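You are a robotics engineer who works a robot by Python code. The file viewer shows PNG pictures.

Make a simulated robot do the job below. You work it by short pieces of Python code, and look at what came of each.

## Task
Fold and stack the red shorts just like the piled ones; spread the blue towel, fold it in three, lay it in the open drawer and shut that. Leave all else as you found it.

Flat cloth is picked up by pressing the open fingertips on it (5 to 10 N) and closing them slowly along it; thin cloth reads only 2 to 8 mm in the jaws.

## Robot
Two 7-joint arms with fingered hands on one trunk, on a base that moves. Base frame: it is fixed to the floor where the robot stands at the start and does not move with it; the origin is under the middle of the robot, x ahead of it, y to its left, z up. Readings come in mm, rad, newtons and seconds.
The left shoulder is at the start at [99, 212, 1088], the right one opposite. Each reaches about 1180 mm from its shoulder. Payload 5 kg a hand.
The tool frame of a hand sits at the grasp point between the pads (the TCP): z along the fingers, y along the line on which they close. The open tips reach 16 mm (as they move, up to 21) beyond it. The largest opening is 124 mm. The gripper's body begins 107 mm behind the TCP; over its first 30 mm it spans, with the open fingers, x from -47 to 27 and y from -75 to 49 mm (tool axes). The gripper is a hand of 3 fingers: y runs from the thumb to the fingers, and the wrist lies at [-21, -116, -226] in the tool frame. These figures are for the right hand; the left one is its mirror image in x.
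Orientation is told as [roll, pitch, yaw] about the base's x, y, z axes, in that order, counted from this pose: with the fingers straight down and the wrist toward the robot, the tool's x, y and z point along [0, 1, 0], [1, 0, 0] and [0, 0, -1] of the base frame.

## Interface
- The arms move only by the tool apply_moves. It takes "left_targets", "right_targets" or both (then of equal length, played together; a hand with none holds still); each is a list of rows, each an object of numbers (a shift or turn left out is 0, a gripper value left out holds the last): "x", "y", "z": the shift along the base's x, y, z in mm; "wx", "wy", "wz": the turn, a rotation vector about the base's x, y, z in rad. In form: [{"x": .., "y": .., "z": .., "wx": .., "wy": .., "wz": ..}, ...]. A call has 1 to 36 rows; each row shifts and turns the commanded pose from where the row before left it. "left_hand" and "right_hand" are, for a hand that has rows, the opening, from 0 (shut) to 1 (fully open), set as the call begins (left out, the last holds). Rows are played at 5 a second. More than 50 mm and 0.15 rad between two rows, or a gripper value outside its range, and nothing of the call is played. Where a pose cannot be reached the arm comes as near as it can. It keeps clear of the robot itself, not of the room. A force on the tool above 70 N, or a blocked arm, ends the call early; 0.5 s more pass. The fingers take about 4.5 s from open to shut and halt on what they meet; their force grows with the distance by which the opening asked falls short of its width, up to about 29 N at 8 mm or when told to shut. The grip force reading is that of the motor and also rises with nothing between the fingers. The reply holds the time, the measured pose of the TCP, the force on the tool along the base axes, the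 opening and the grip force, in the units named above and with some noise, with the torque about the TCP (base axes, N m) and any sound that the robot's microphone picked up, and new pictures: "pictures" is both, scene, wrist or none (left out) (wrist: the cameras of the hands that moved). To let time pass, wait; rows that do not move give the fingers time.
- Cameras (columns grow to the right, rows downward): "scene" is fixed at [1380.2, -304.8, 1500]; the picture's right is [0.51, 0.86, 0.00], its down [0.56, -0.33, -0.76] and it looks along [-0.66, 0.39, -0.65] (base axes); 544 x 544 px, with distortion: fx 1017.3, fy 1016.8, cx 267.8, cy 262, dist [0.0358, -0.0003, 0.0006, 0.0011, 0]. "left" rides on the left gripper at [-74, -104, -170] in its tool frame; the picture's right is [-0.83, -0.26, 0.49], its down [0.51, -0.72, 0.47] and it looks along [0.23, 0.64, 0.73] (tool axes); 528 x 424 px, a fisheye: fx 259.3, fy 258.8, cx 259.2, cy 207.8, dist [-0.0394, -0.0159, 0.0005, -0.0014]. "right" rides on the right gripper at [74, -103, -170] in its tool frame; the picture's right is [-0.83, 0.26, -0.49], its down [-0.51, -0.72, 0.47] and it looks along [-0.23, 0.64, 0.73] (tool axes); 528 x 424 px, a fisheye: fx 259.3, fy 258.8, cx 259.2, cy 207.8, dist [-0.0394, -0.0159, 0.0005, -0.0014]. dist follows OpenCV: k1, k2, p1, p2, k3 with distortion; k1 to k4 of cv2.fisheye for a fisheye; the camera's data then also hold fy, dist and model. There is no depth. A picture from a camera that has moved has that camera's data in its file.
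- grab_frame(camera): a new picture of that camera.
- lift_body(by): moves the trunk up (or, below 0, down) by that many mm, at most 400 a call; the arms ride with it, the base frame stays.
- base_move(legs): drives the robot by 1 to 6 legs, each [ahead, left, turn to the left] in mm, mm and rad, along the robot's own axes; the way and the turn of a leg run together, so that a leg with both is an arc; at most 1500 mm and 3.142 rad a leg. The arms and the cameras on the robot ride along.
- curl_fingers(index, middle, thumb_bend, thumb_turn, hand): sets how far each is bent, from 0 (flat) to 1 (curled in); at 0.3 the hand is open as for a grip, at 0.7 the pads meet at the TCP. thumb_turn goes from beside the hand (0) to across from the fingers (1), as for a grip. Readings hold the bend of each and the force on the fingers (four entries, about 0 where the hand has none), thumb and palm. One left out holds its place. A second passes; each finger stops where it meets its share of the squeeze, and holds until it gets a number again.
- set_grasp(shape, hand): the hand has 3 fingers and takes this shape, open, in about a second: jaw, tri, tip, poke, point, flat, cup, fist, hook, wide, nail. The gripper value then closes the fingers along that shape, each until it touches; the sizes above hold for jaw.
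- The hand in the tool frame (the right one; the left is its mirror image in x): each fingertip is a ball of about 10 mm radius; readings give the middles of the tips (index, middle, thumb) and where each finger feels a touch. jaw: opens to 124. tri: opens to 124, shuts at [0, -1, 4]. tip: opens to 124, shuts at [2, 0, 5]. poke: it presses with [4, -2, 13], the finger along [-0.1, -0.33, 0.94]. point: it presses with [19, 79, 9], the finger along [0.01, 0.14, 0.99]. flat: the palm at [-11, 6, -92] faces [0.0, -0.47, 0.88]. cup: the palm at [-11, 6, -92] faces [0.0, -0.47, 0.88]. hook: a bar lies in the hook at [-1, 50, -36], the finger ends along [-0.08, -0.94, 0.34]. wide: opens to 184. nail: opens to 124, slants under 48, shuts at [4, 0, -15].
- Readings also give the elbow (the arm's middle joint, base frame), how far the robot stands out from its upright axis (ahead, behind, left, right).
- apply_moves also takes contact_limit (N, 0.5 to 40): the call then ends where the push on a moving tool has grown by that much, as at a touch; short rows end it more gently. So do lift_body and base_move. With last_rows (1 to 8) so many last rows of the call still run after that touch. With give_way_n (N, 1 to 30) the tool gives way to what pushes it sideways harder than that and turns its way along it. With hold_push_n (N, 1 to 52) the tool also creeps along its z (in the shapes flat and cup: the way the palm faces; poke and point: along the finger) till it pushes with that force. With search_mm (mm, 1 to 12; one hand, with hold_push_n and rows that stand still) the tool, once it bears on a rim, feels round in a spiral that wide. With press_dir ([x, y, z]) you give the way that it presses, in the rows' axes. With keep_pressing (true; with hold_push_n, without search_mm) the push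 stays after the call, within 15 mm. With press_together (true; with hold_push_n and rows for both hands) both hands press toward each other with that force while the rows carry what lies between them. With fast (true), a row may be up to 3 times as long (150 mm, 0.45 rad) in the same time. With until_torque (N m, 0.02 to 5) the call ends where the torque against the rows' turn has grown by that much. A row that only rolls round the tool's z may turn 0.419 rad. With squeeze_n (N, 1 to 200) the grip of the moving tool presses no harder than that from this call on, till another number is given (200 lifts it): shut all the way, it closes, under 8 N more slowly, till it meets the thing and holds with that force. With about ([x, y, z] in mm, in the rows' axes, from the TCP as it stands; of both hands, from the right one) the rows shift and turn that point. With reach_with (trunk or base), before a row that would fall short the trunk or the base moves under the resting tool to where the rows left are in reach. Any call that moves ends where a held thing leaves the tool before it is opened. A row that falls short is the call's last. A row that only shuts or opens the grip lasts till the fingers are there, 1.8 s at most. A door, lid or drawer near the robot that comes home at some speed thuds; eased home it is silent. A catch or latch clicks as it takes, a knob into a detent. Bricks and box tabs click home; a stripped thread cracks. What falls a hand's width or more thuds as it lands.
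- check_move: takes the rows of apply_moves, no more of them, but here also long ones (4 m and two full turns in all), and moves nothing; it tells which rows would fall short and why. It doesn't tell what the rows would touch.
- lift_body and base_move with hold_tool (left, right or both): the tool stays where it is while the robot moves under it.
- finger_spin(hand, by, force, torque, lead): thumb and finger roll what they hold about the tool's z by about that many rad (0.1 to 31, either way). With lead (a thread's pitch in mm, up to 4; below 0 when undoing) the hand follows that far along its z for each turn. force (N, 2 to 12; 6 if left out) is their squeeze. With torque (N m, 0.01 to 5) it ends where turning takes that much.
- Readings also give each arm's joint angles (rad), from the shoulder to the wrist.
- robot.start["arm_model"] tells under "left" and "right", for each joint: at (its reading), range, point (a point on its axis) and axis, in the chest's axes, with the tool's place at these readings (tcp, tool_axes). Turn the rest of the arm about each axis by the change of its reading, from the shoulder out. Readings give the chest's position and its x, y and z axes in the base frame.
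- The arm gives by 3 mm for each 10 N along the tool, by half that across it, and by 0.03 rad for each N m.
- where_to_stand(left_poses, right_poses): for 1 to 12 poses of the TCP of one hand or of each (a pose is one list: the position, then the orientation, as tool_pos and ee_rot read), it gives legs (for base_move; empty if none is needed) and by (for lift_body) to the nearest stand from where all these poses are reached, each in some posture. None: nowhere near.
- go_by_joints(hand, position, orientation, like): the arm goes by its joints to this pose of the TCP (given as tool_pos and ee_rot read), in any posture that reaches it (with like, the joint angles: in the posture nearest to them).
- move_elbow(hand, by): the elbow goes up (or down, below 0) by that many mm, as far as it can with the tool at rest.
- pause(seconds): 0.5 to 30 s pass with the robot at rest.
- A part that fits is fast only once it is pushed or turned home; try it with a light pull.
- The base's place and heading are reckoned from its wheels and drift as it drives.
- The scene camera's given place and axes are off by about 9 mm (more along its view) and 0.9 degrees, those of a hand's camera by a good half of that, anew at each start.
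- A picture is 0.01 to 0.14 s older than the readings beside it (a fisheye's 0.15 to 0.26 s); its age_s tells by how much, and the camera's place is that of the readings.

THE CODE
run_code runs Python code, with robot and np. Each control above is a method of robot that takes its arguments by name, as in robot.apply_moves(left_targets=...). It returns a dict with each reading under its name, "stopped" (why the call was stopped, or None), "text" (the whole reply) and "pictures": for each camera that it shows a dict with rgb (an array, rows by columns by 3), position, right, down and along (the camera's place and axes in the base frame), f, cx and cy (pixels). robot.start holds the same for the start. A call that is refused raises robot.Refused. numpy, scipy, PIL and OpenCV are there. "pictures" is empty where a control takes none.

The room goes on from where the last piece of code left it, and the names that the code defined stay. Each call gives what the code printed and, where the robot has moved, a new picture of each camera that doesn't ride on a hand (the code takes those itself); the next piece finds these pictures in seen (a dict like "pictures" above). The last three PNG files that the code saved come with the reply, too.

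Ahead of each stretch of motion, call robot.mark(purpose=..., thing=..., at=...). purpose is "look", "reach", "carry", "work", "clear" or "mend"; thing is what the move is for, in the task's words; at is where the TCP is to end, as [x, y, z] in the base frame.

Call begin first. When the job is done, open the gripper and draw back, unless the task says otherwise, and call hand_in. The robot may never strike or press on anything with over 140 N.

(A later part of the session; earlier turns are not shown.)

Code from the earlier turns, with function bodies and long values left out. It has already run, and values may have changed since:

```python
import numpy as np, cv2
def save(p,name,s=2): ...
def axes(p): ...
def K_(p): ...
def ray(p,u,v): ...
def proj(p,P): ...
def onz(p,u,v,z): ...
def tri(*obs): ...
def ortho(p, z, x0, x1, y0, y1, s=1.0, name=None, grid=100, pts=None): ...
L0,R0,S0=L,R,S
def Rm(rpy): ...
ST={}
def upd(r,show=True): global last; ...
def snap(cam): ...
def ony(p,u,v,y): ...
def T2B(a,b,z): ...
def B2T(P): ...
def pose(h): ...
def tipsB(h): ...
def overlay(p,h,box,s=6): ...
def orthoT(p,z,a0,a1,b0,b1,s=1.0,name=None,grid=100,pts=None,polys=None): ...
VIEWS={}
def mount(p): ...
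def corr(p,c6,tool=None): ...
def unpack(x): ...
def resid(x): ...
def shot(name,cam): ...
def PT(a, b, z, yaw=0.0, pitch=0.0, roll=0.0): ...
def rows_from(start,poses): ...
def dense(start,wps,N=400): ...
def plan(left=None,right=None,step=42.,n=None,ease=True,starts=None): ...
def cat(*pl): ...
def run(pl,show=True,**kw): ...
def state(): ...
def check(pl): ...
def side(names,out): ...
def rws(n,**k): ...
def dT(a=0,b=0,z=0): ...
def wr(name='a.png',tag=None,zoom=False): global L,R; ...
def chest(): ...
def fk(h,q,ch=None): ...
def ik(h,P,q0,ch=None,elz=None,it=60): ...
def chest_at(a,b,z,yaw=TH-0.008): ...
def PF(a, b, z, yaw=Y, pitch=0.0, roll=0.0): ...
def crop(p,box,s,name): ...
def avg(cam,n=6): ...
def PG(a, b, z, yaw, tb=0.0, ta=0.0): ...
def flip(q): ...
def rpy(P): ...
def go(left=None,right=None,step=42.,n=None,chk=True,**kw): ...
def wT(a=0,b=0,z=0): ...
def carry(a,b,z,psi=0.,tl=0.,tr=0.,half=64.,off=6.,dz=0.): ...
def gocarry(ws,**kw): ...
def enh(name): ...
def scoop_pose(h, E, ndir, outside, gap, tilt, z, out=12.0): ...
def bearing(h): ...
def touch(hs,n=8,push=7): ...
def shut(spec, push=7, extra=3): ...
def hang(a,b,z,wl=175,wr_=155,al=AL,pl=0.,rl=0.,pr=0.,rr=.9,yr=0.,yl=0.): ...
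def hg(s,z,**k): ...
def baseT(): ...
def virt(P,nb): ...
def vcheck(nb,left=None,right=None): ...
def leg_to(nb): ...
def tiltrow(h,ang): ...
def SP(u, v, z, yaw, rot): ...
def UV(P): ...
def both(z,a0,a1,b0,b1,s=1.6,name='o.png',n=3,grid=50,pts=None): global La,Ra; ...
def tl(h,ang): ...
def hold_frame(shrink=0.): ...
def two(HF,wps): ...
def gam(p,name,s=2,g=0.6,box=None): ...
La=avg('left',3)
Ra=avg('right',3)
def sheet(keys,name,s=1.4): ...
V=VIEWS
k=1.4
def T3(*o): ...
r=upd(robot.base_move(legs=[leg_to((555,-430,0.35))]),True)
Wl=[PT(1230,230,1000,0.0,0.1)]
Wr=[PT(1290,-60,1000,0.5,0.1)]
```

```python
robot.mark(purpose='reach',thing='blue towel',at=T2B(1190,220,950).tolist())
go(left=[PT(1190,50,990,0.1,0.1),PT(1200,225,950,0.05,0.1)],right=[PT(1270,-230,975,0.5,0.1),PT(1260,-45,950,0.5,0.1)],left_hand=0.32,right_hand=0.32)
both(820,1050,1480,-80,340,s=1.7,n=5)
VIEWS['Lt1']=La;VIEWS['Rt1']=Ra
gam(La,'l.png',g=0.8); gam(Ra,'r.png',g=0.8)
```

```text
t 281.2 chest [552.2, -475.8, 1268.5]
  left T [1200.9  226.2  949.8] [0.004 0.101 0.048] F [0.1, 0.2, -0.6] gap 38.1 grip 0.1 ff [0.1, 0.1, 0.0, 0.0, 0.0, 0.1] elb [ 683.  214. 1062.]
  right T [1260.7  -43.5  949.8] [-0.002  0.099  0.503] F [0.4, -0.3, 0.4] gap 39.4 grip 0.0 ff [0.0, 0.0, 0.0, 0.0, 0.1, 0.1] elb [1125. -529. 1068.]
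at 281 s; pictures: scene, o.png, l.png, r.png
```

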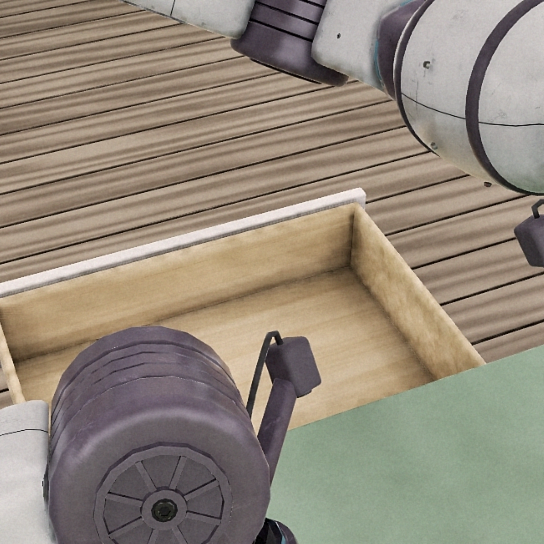

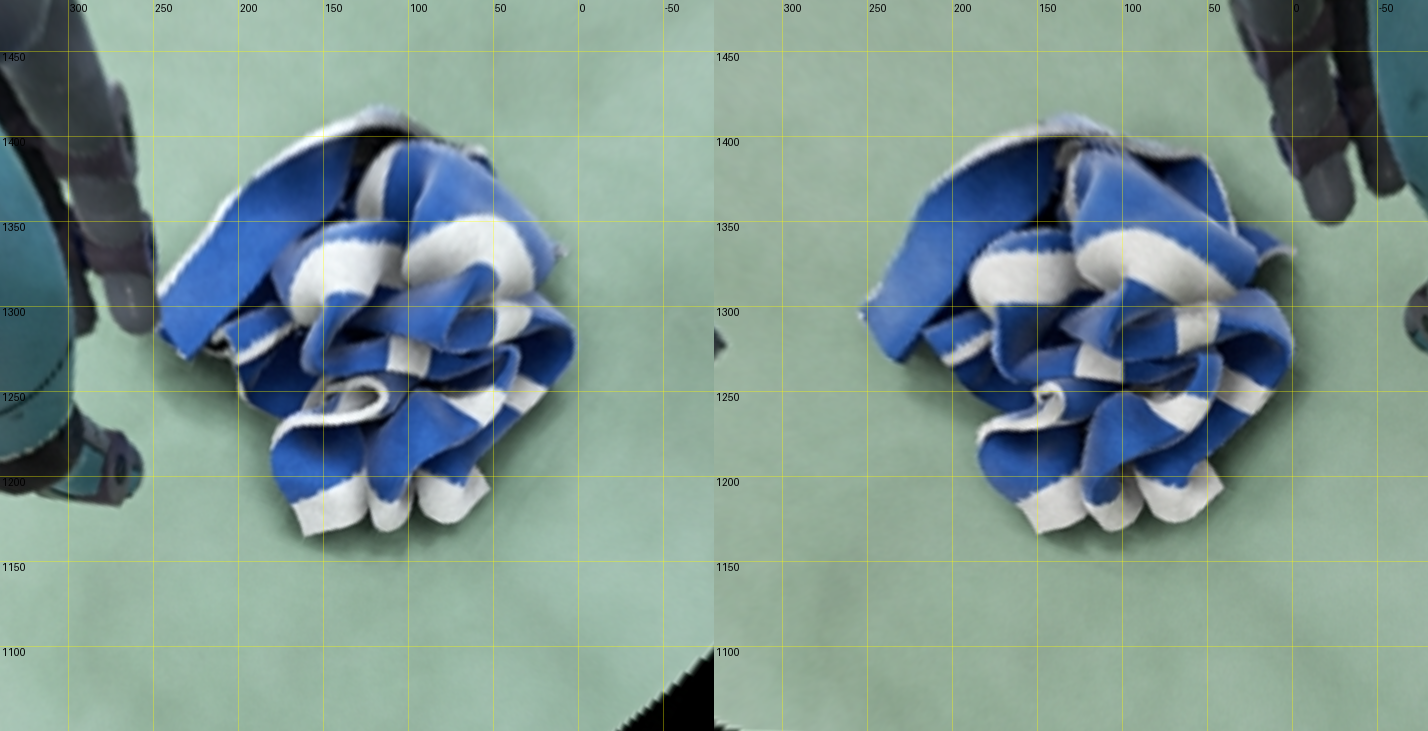

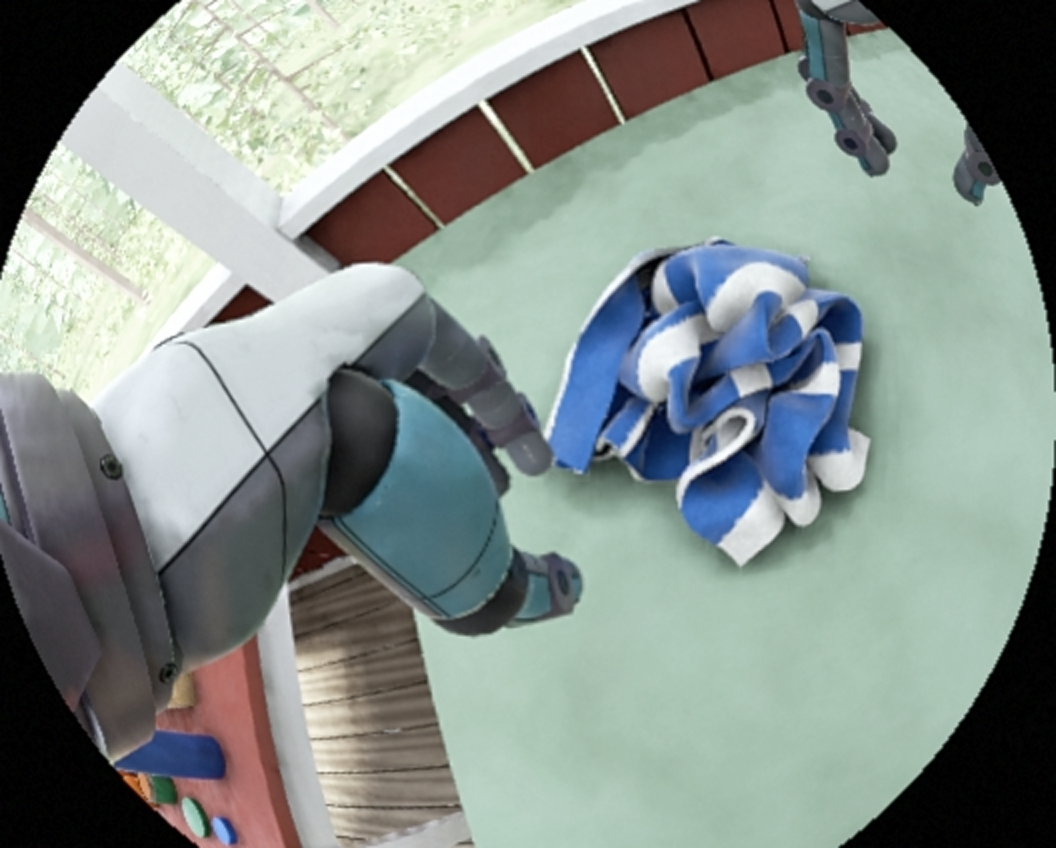

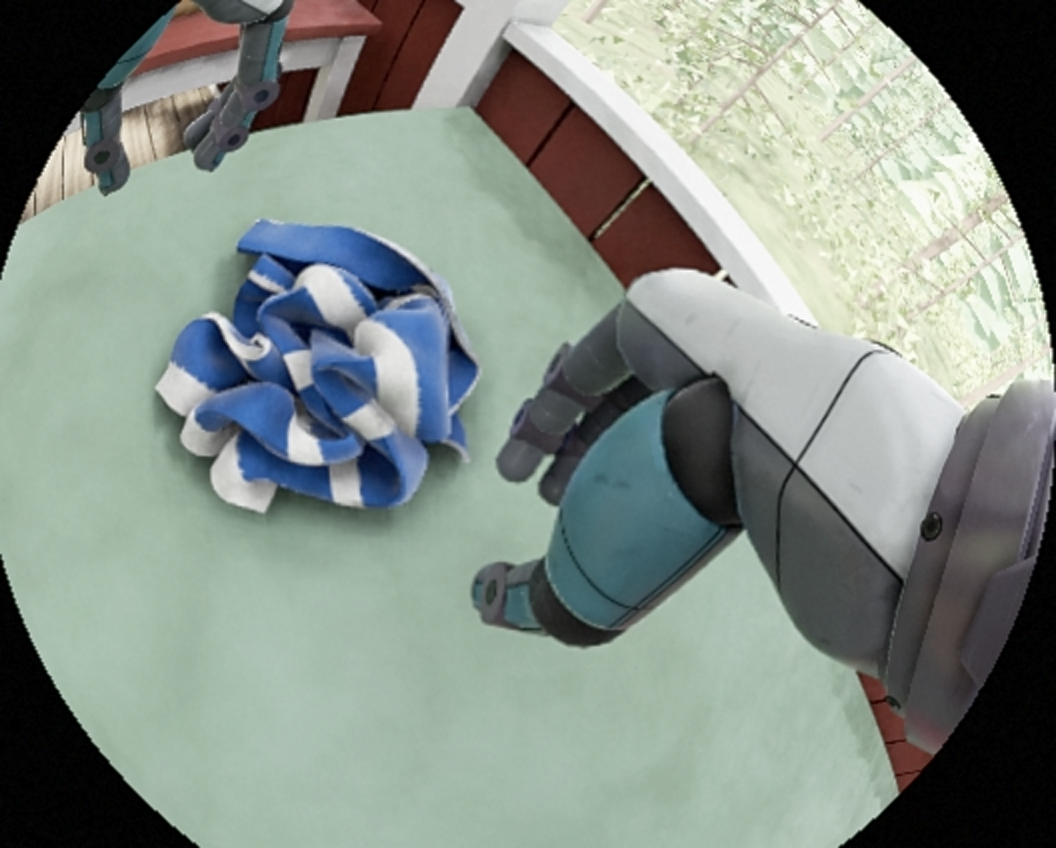

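```python
La=avg('left',8);Ra=avg('right',8)
gam(La,'a.png',s=7,g=0.85,box=(265,110,445,295)); gam(Ra,'b.png',s=7,g=0.85,box=(68,100,250,268))
print('C1',T3((La,740/2,566/2),(Ra,156/2,388/2)))
print('C1 stripe side',T3((La,719/2,545/2),(Ra,170/2,362/2)))
print('C2',T3((La,871/2,439/2),(Ra,264/2,513/2)))
print('C2 stripe side',T3((La,851/2,428/2),(Ra,277/2,484/2)))
print('C far right',T3((La,808/2,258/2),(Ra,469/2,461/2)))
```

```text
C1 (array([1168.,  162.,  795.]), array([0.1, 0.1]))
C1 stripe side (array([1185.,  168.,  808.]), array([0.2, 0.2]))
C2 (array([1196.,   44.,  798.]), array([0.2, 0.2]))
C2 stripe side (array([1211.,   54.,  803.]), array([2.1, 2.1]))
C far right (array([1344.,   -2.,  800.]), array([0.4, 0.4]))
at 281 s; pictures: a.png, b.png
```

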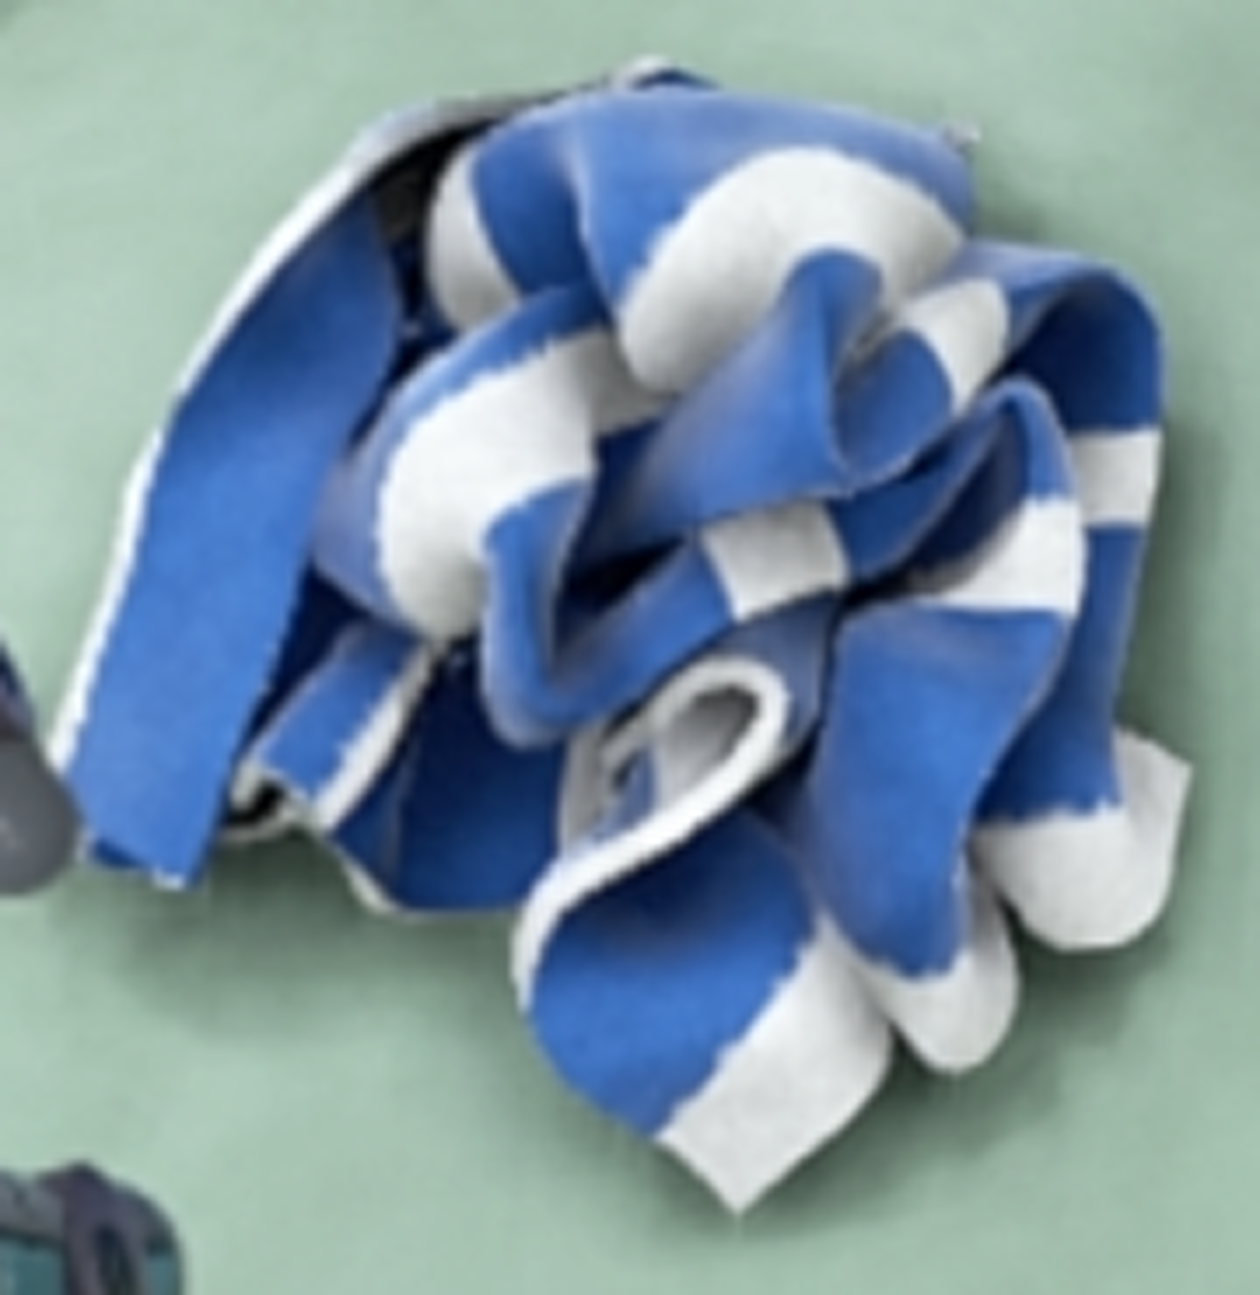

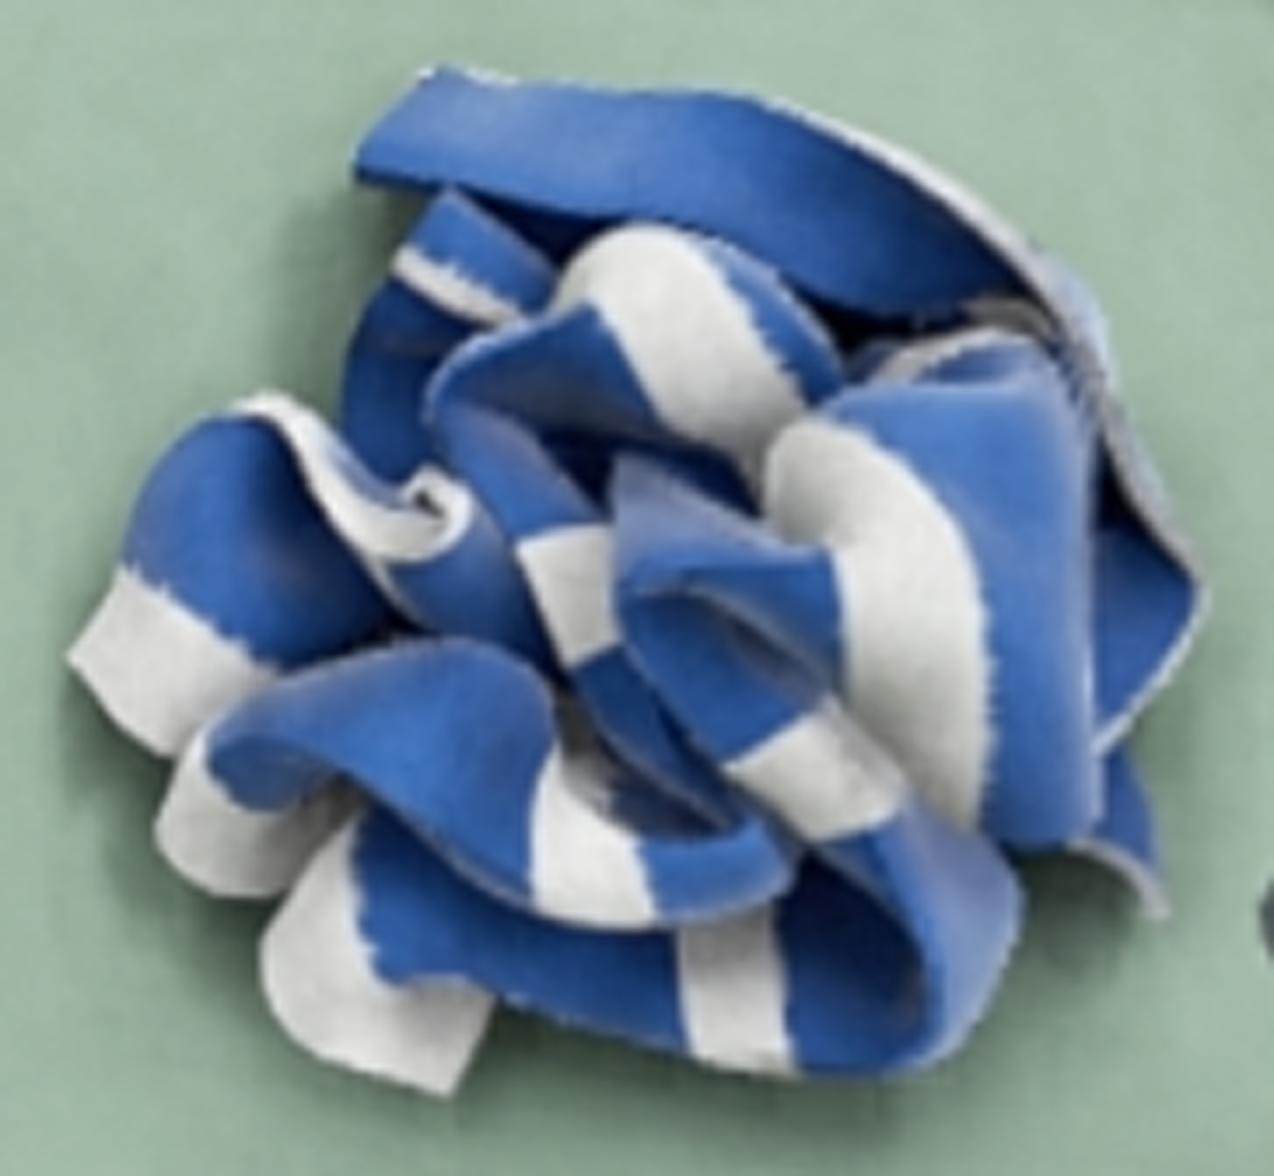

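```python
P=scoop_pose('left',(1171,149),0.15-np.pi,'thumb',34,0.07,830,out=16); print(B2T(P[0]),rpy(P))
c=B2T(P[0])
robot.mark(purpose='reach',thing='blue towel',at=P[0].tolist())
go(left=[PT(c[0]-4,c[1]+15,885,0.13,-0.03),P],left_hand=0.275,show=False)
touch(['left'])
La=avg('left',3);Ra=avg('right',3); gam(La,'l.png',g=0.8); gam(Ra,'r.png',s=5,g=0.8,box=(30,80,250,280))
```

```text
[1181.876  150.644  830.   ] [0.0, -0.07000000000000006, 0.032999999999999904]
STOPPED stopped in row 5 (left hand): the force on the tool changed by as much as was asked; the commanded pose now lies on the row's line, as far along as the tool got
t 285.4 chest [551.3, -476.1, 1268.0]
  left T [1181.5  150.5  821.8] [-0.002 -0.068  0.153] F [0.0, 1.3, 8.0] gap 33.0 grip 0.0 ff [0.0, 0.1, 0.0, 0.1, 7.2, 0.0] elb [611. 193. 993.]
  right T [1259.9  -43.7  949.9] [0.    0.098 0.503] F [0.5, -0.1, 0.4] gap 39.4 grip 0.1 ff [0.1, 0.0, 0.0, 0.1, 0.1, 0.0] elb [1125. -529. 1068.]
bearing y {'left': -33}
at 285 s; pictures: scene, l.png, r.png
```

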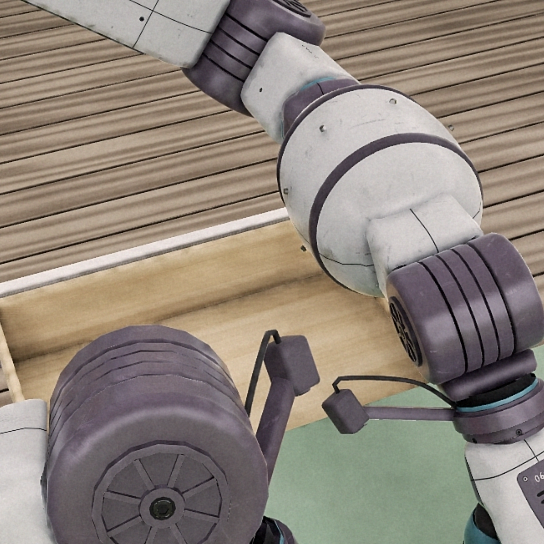

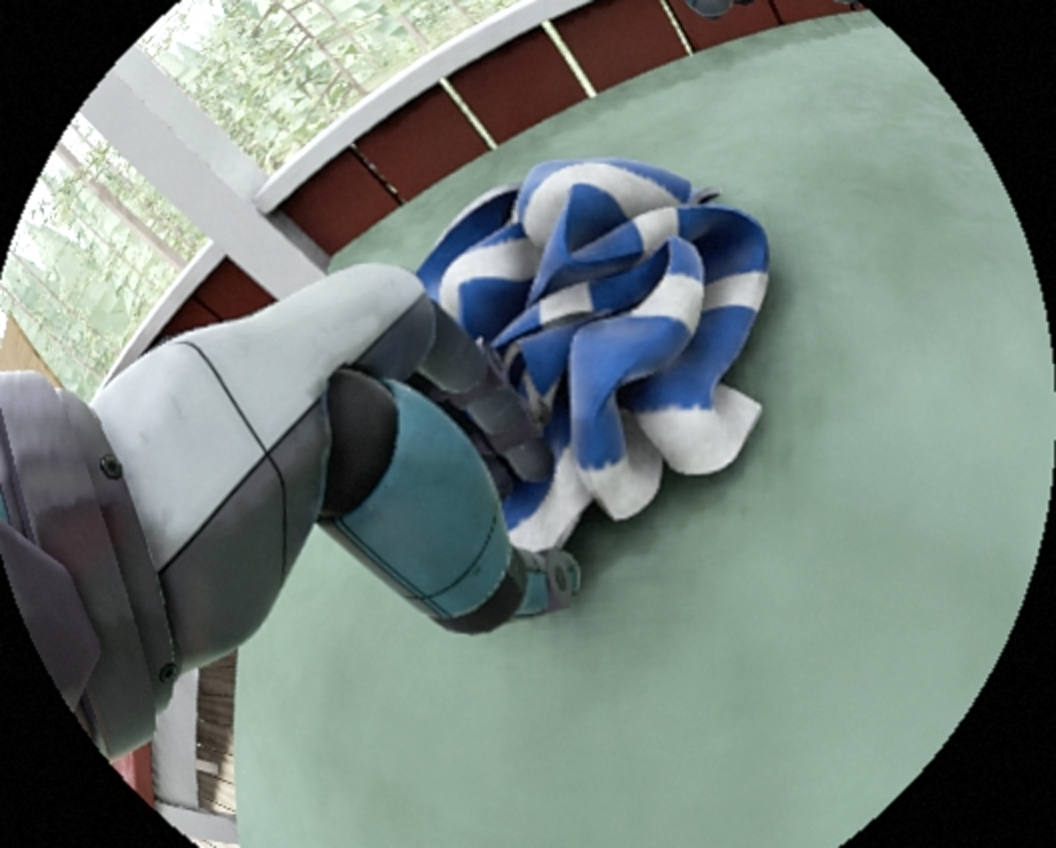

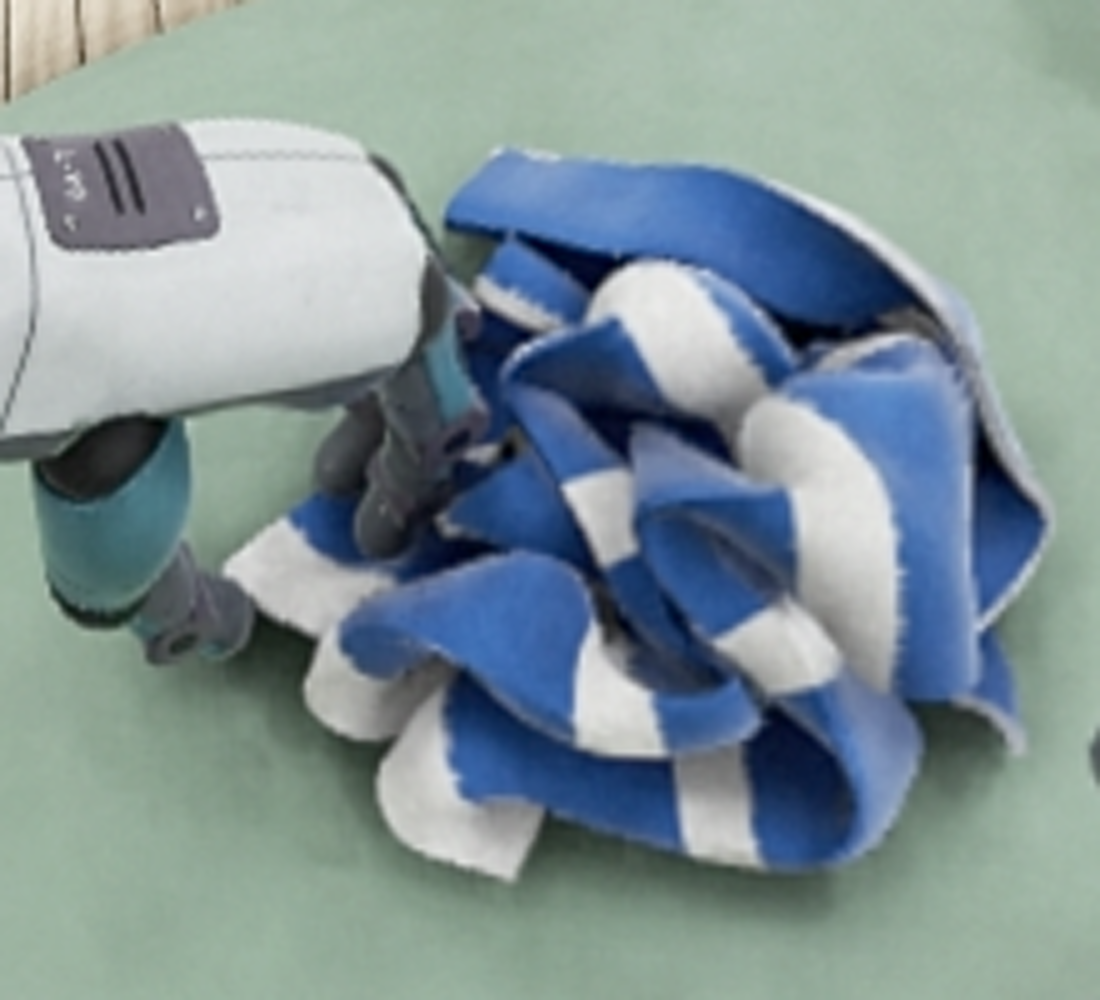

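```python
robot.mark(purpose='work',thing='blue towel',at=T2B(1150,270,860).tolist())
shut({'left':(0.15,9)},push=6)
go(left=[PT(1183,160,850,0.13,-0.1),PT(1150,265,860,0.05,-0.15)],step=20)
both(810,1050,1480,-80,340,s=1.7,n=4); gam(La,'l.png',g=0.8); gam(Ra,'r.png',s=4,g=0.8,box=(0,60,270,300))
```

```text
t 289.3 chest [551.3, -476.1, 1268.0]
  left T [1190.1  150.9  822.4] [-0.003 -0.072  0.154] F [-1.8, 0.2, 5.8] gap 0.0 grip 29.0 ff [0.1, 0.1, 0.0, 0.0, 0.1, 0.1] elb [618. 190. 991.]
  right T [1260.   -43.7  950.3] [0.    0.098 0.503] F [0.5, -0.1, 0.3] gap 39.4 grip 0.1 ff [0.0, 0.0, 0.0, 0.1, 0.1, 0.0] elb [1125. -529. 1068.]
{'left': [[-9.0, 5.9, 6.6], [14.3, 3.9, 4.5], [-1.6, -11.5, 4.7]]}
t 291.7 chest [552.3, -475.4, 1268.1]
  left T [1150.4  265.5  856.4] [-0.002 -0.148  0.054] F [0.3, 0.2, -0.2] gap 0.0 grip 29.3 ff [0.0, 0.0, 0.0, 0.1, 0.0, 0.0] elb [ 562.  225. 1041.]
  right T [1260.9  -43.3  949.6] [0.    0.099 0.503] F [0.5, -0.2, 0.1] gap 39.4 grip 0.1 ff [0.1, 0.0, 0.0, 0.0, 0.0, 0.0] elb [1125. -529. 1068.]
at 292 s; pictures: scene, o.png, l.png, r.png
```

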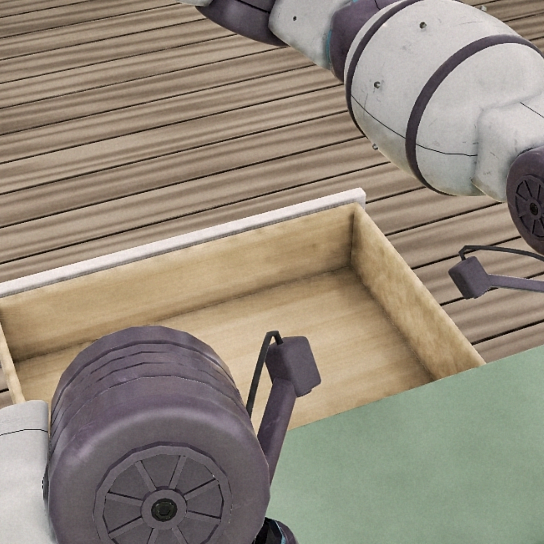

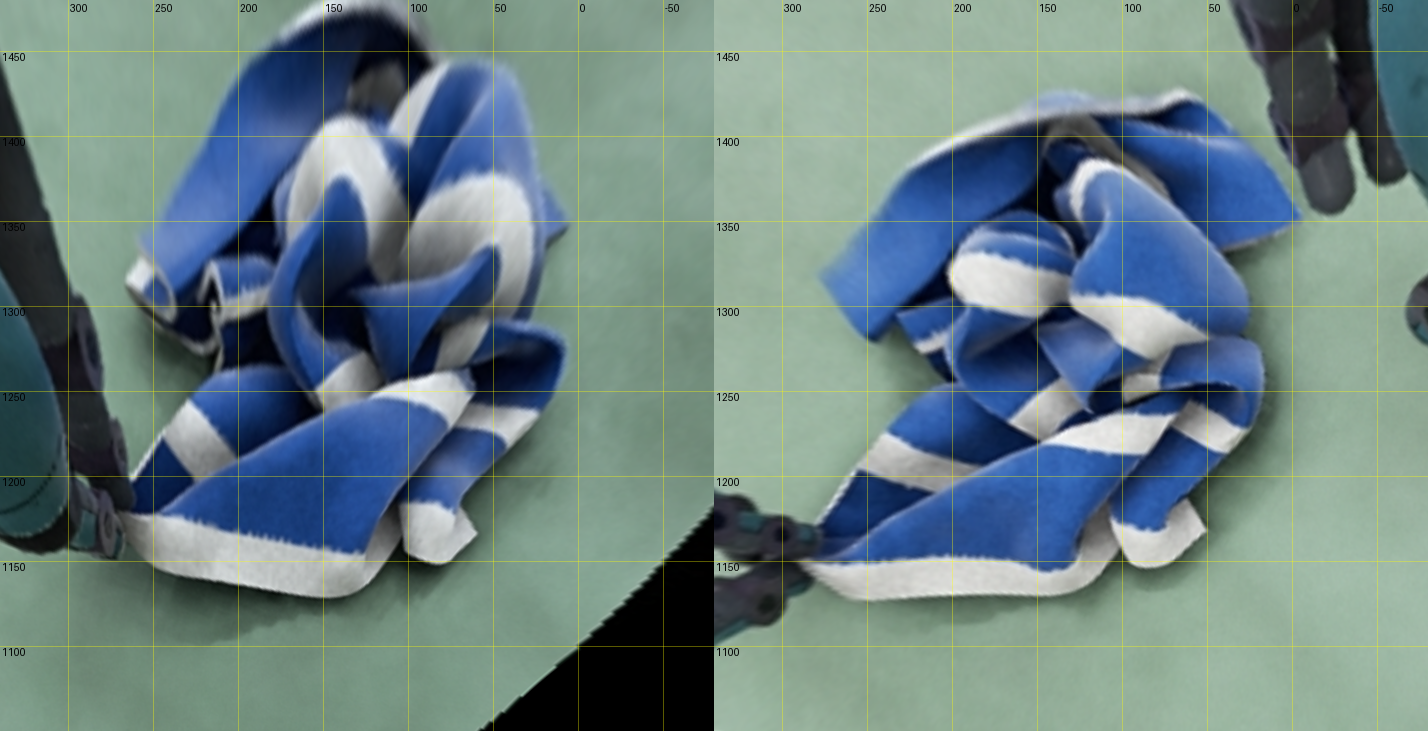

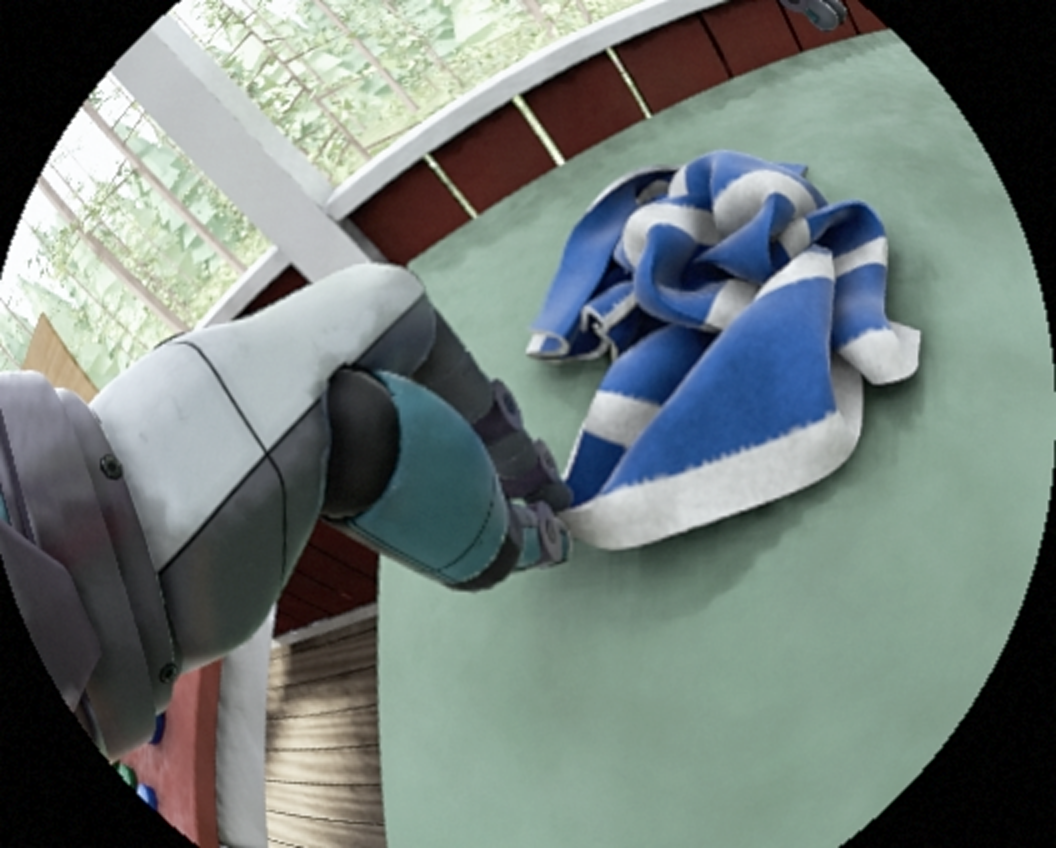

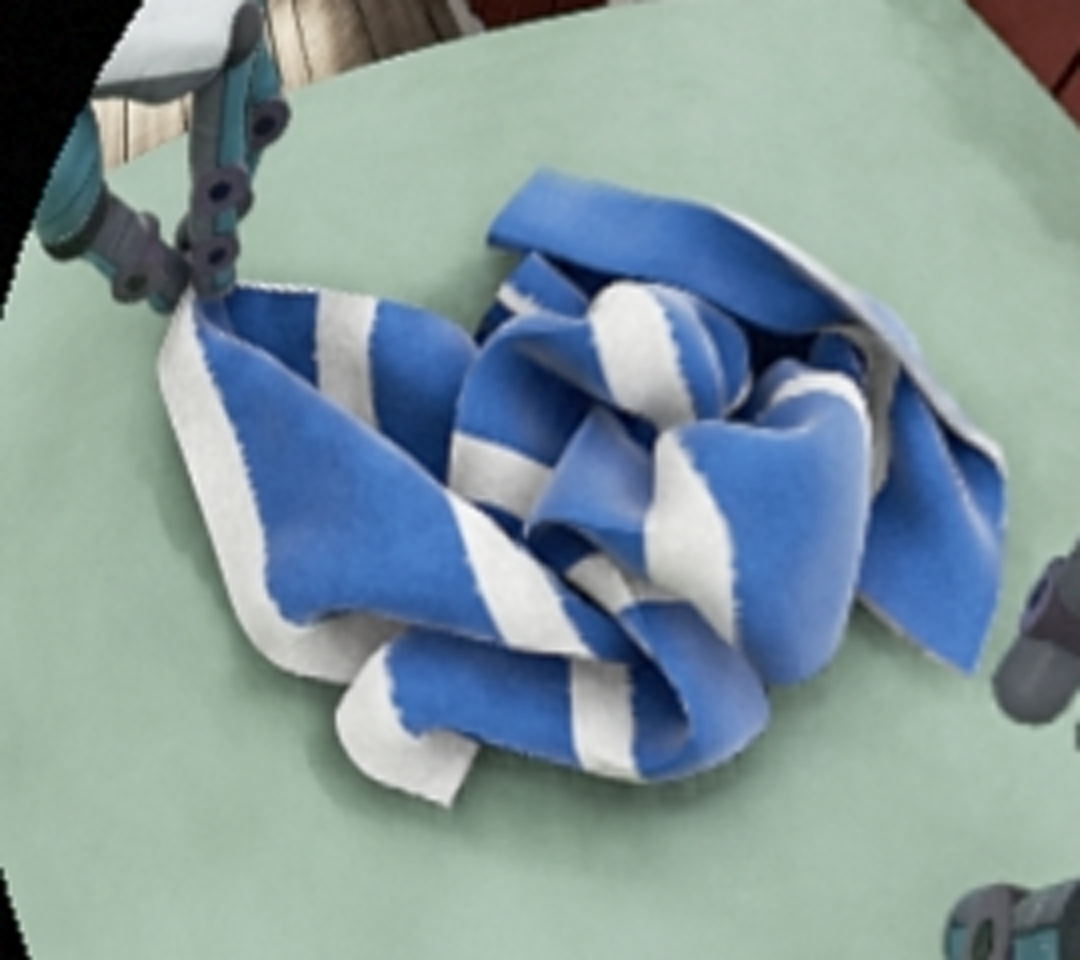

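```python
go(left=[PT(1125,355,868,0.0,-0.15)],step=22)
both(808,1020,1450,-40,400,s=1.6,n=4); gam(La,'l.png',g=0.8); gam(Ra,'r.png',s=4,g=0.8,box=(0,60,270,300))
```

```text
t 294.0 chest [552.1, -475.6, 1268.9]
  left T [1125.5  354.6  868.4] [-0.003 -0.15  -0.004] F [0.3, 0.3, -0.2] gap 0.0 grip 28.9 ff [0.0, 0.0, 0.1, 0.1, 0.0, 0.1] elb [ 557.  235. 1064.]
  right T [1260.9  -43.3  949.6] [0.    0.099 0.503] F [0.4, -0.2, 0.3] gap 39.4 grip 0.1 ff [0.0, 0.0, 0.0, 0.0, 0.0, 0.1] elb [1125. -529. 1069.]
at 294 s; pictures: scene, o.png, l.png, r.png
```

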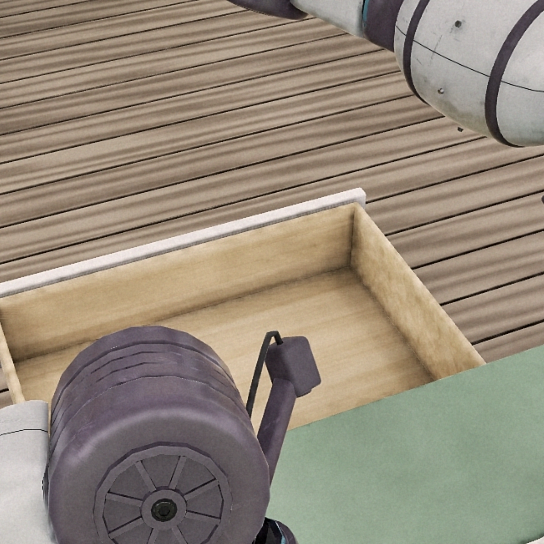

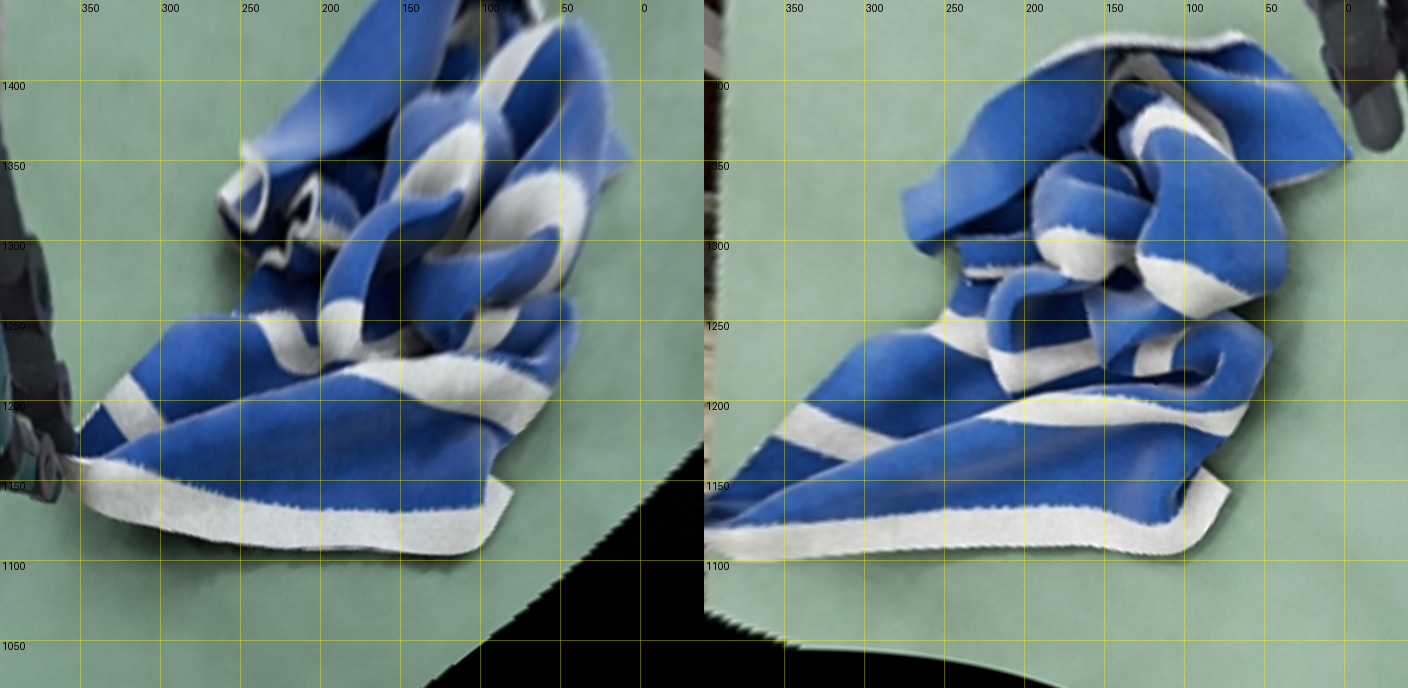

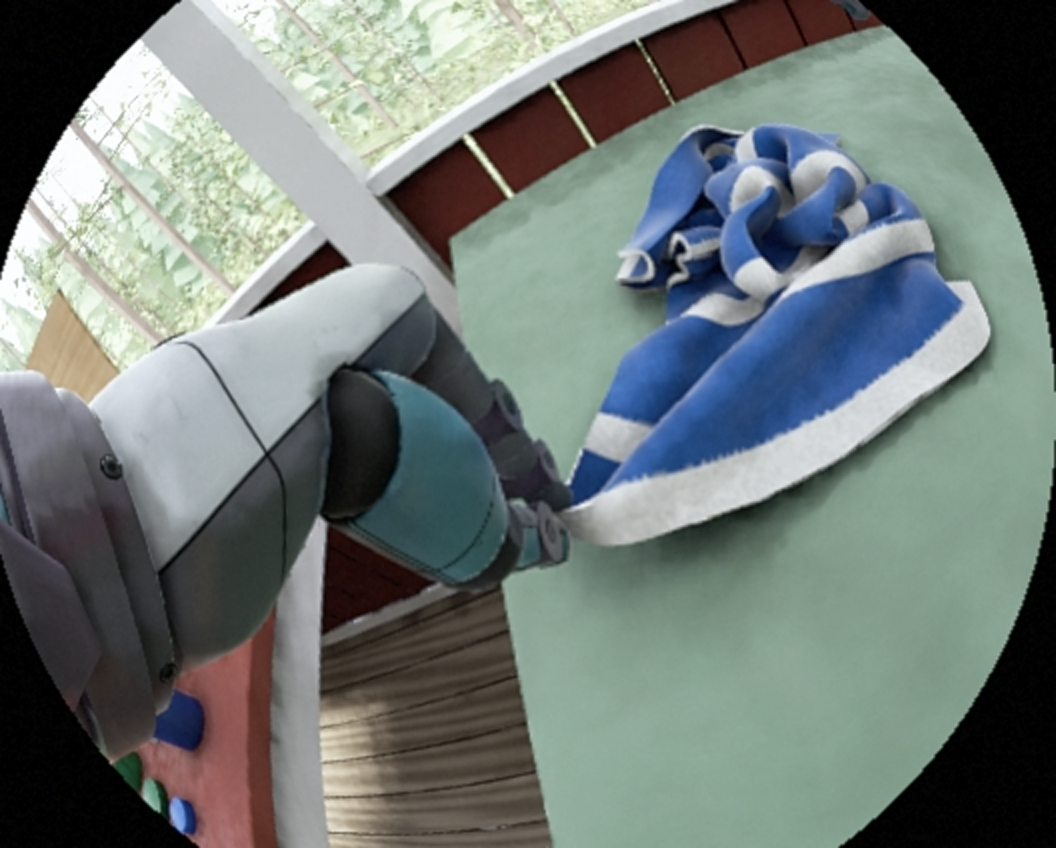

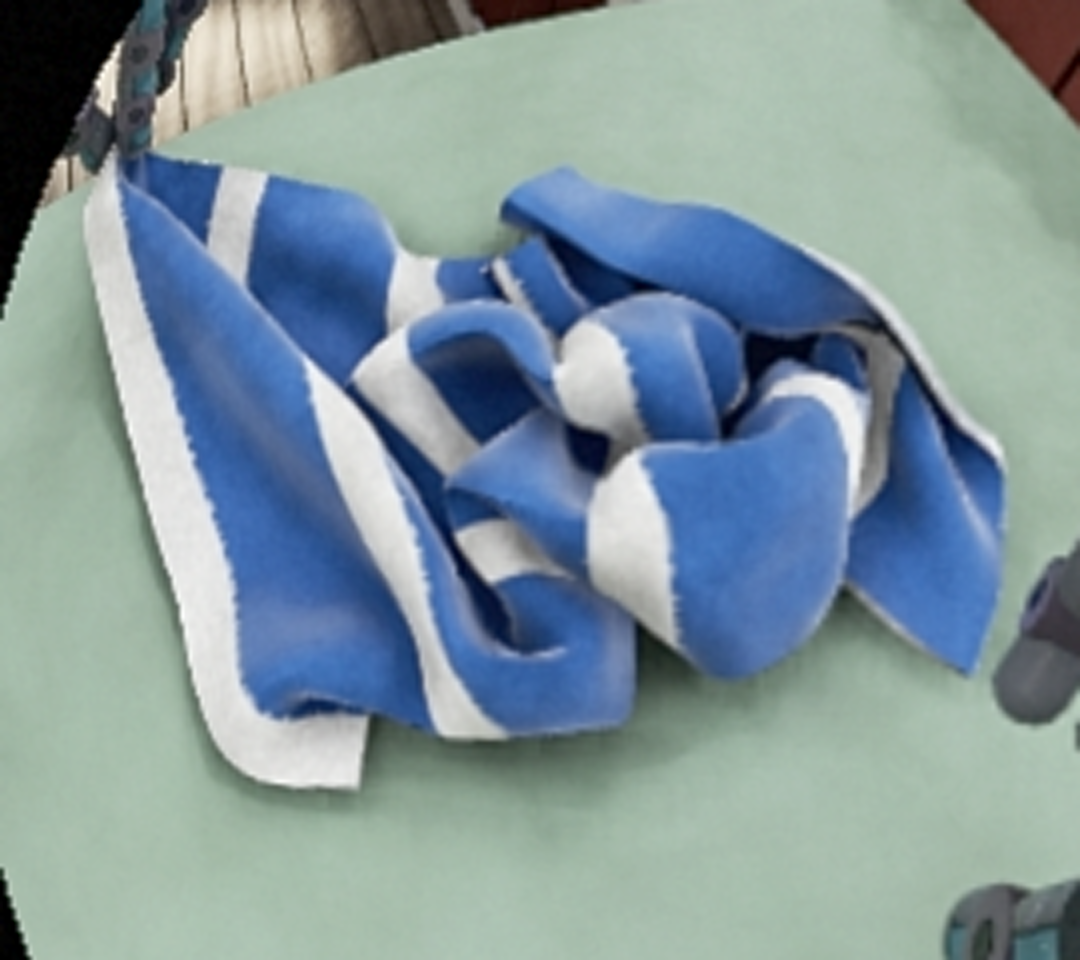

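```python
P=scoop_pose('right',(1133,83),-2.2,'thumb',31,0.07,826,out=14); c=B2T(P[0]); print(c,rpy(P))
robot.mark(purpose='reach',thing='blue towel',at=P[0].tolist())
go(right=[PT(c[0]+5,c[1]-18,885,0.85,-0.03),P],right_hand=0.25,show=False)
touch(['right'])
La=avg('left',3);Ra=avg('right',3); gam(Ra,'r.png',g=0.8); gam(La,'l.png',s=5,g=0.8,box=(340,40,528,240))
```

```text
[1139.768   92.298  826.   ] [0.0, -0.07000000000000006, 0.8245926535897931]
STOPPED stopped in row 4 (right hand): the force on the tool changed by as much as was asked; the commanded pose now lies on the row's line, as far along as the tool got
t 298.8 chest [551.9, -475.9, 1268.1]
  left T [1125.1  354.2  868.8] [-0.002 -0.15  -0.004] F [0.2, 0.2, 0.0] gap 0.0 grip 28.6 ff [0.1, 0.0, 0.0, 0.0, 0.1, 0.0] elb [ 557.  235. 1063.]
  right T [1140.    92.5  821.1] [-0.003 -0.073  0.943] F [0.5, -0.5, 5.8] gap 31.5 grip 0.1 ff [0.0, 0.0, 0.0, 0.0, 0.0, 0.0] elb [1074. -468. 1002.]
bearing y {'right': 16}
at 299 s; pictures: scene, r.png, l.png
```

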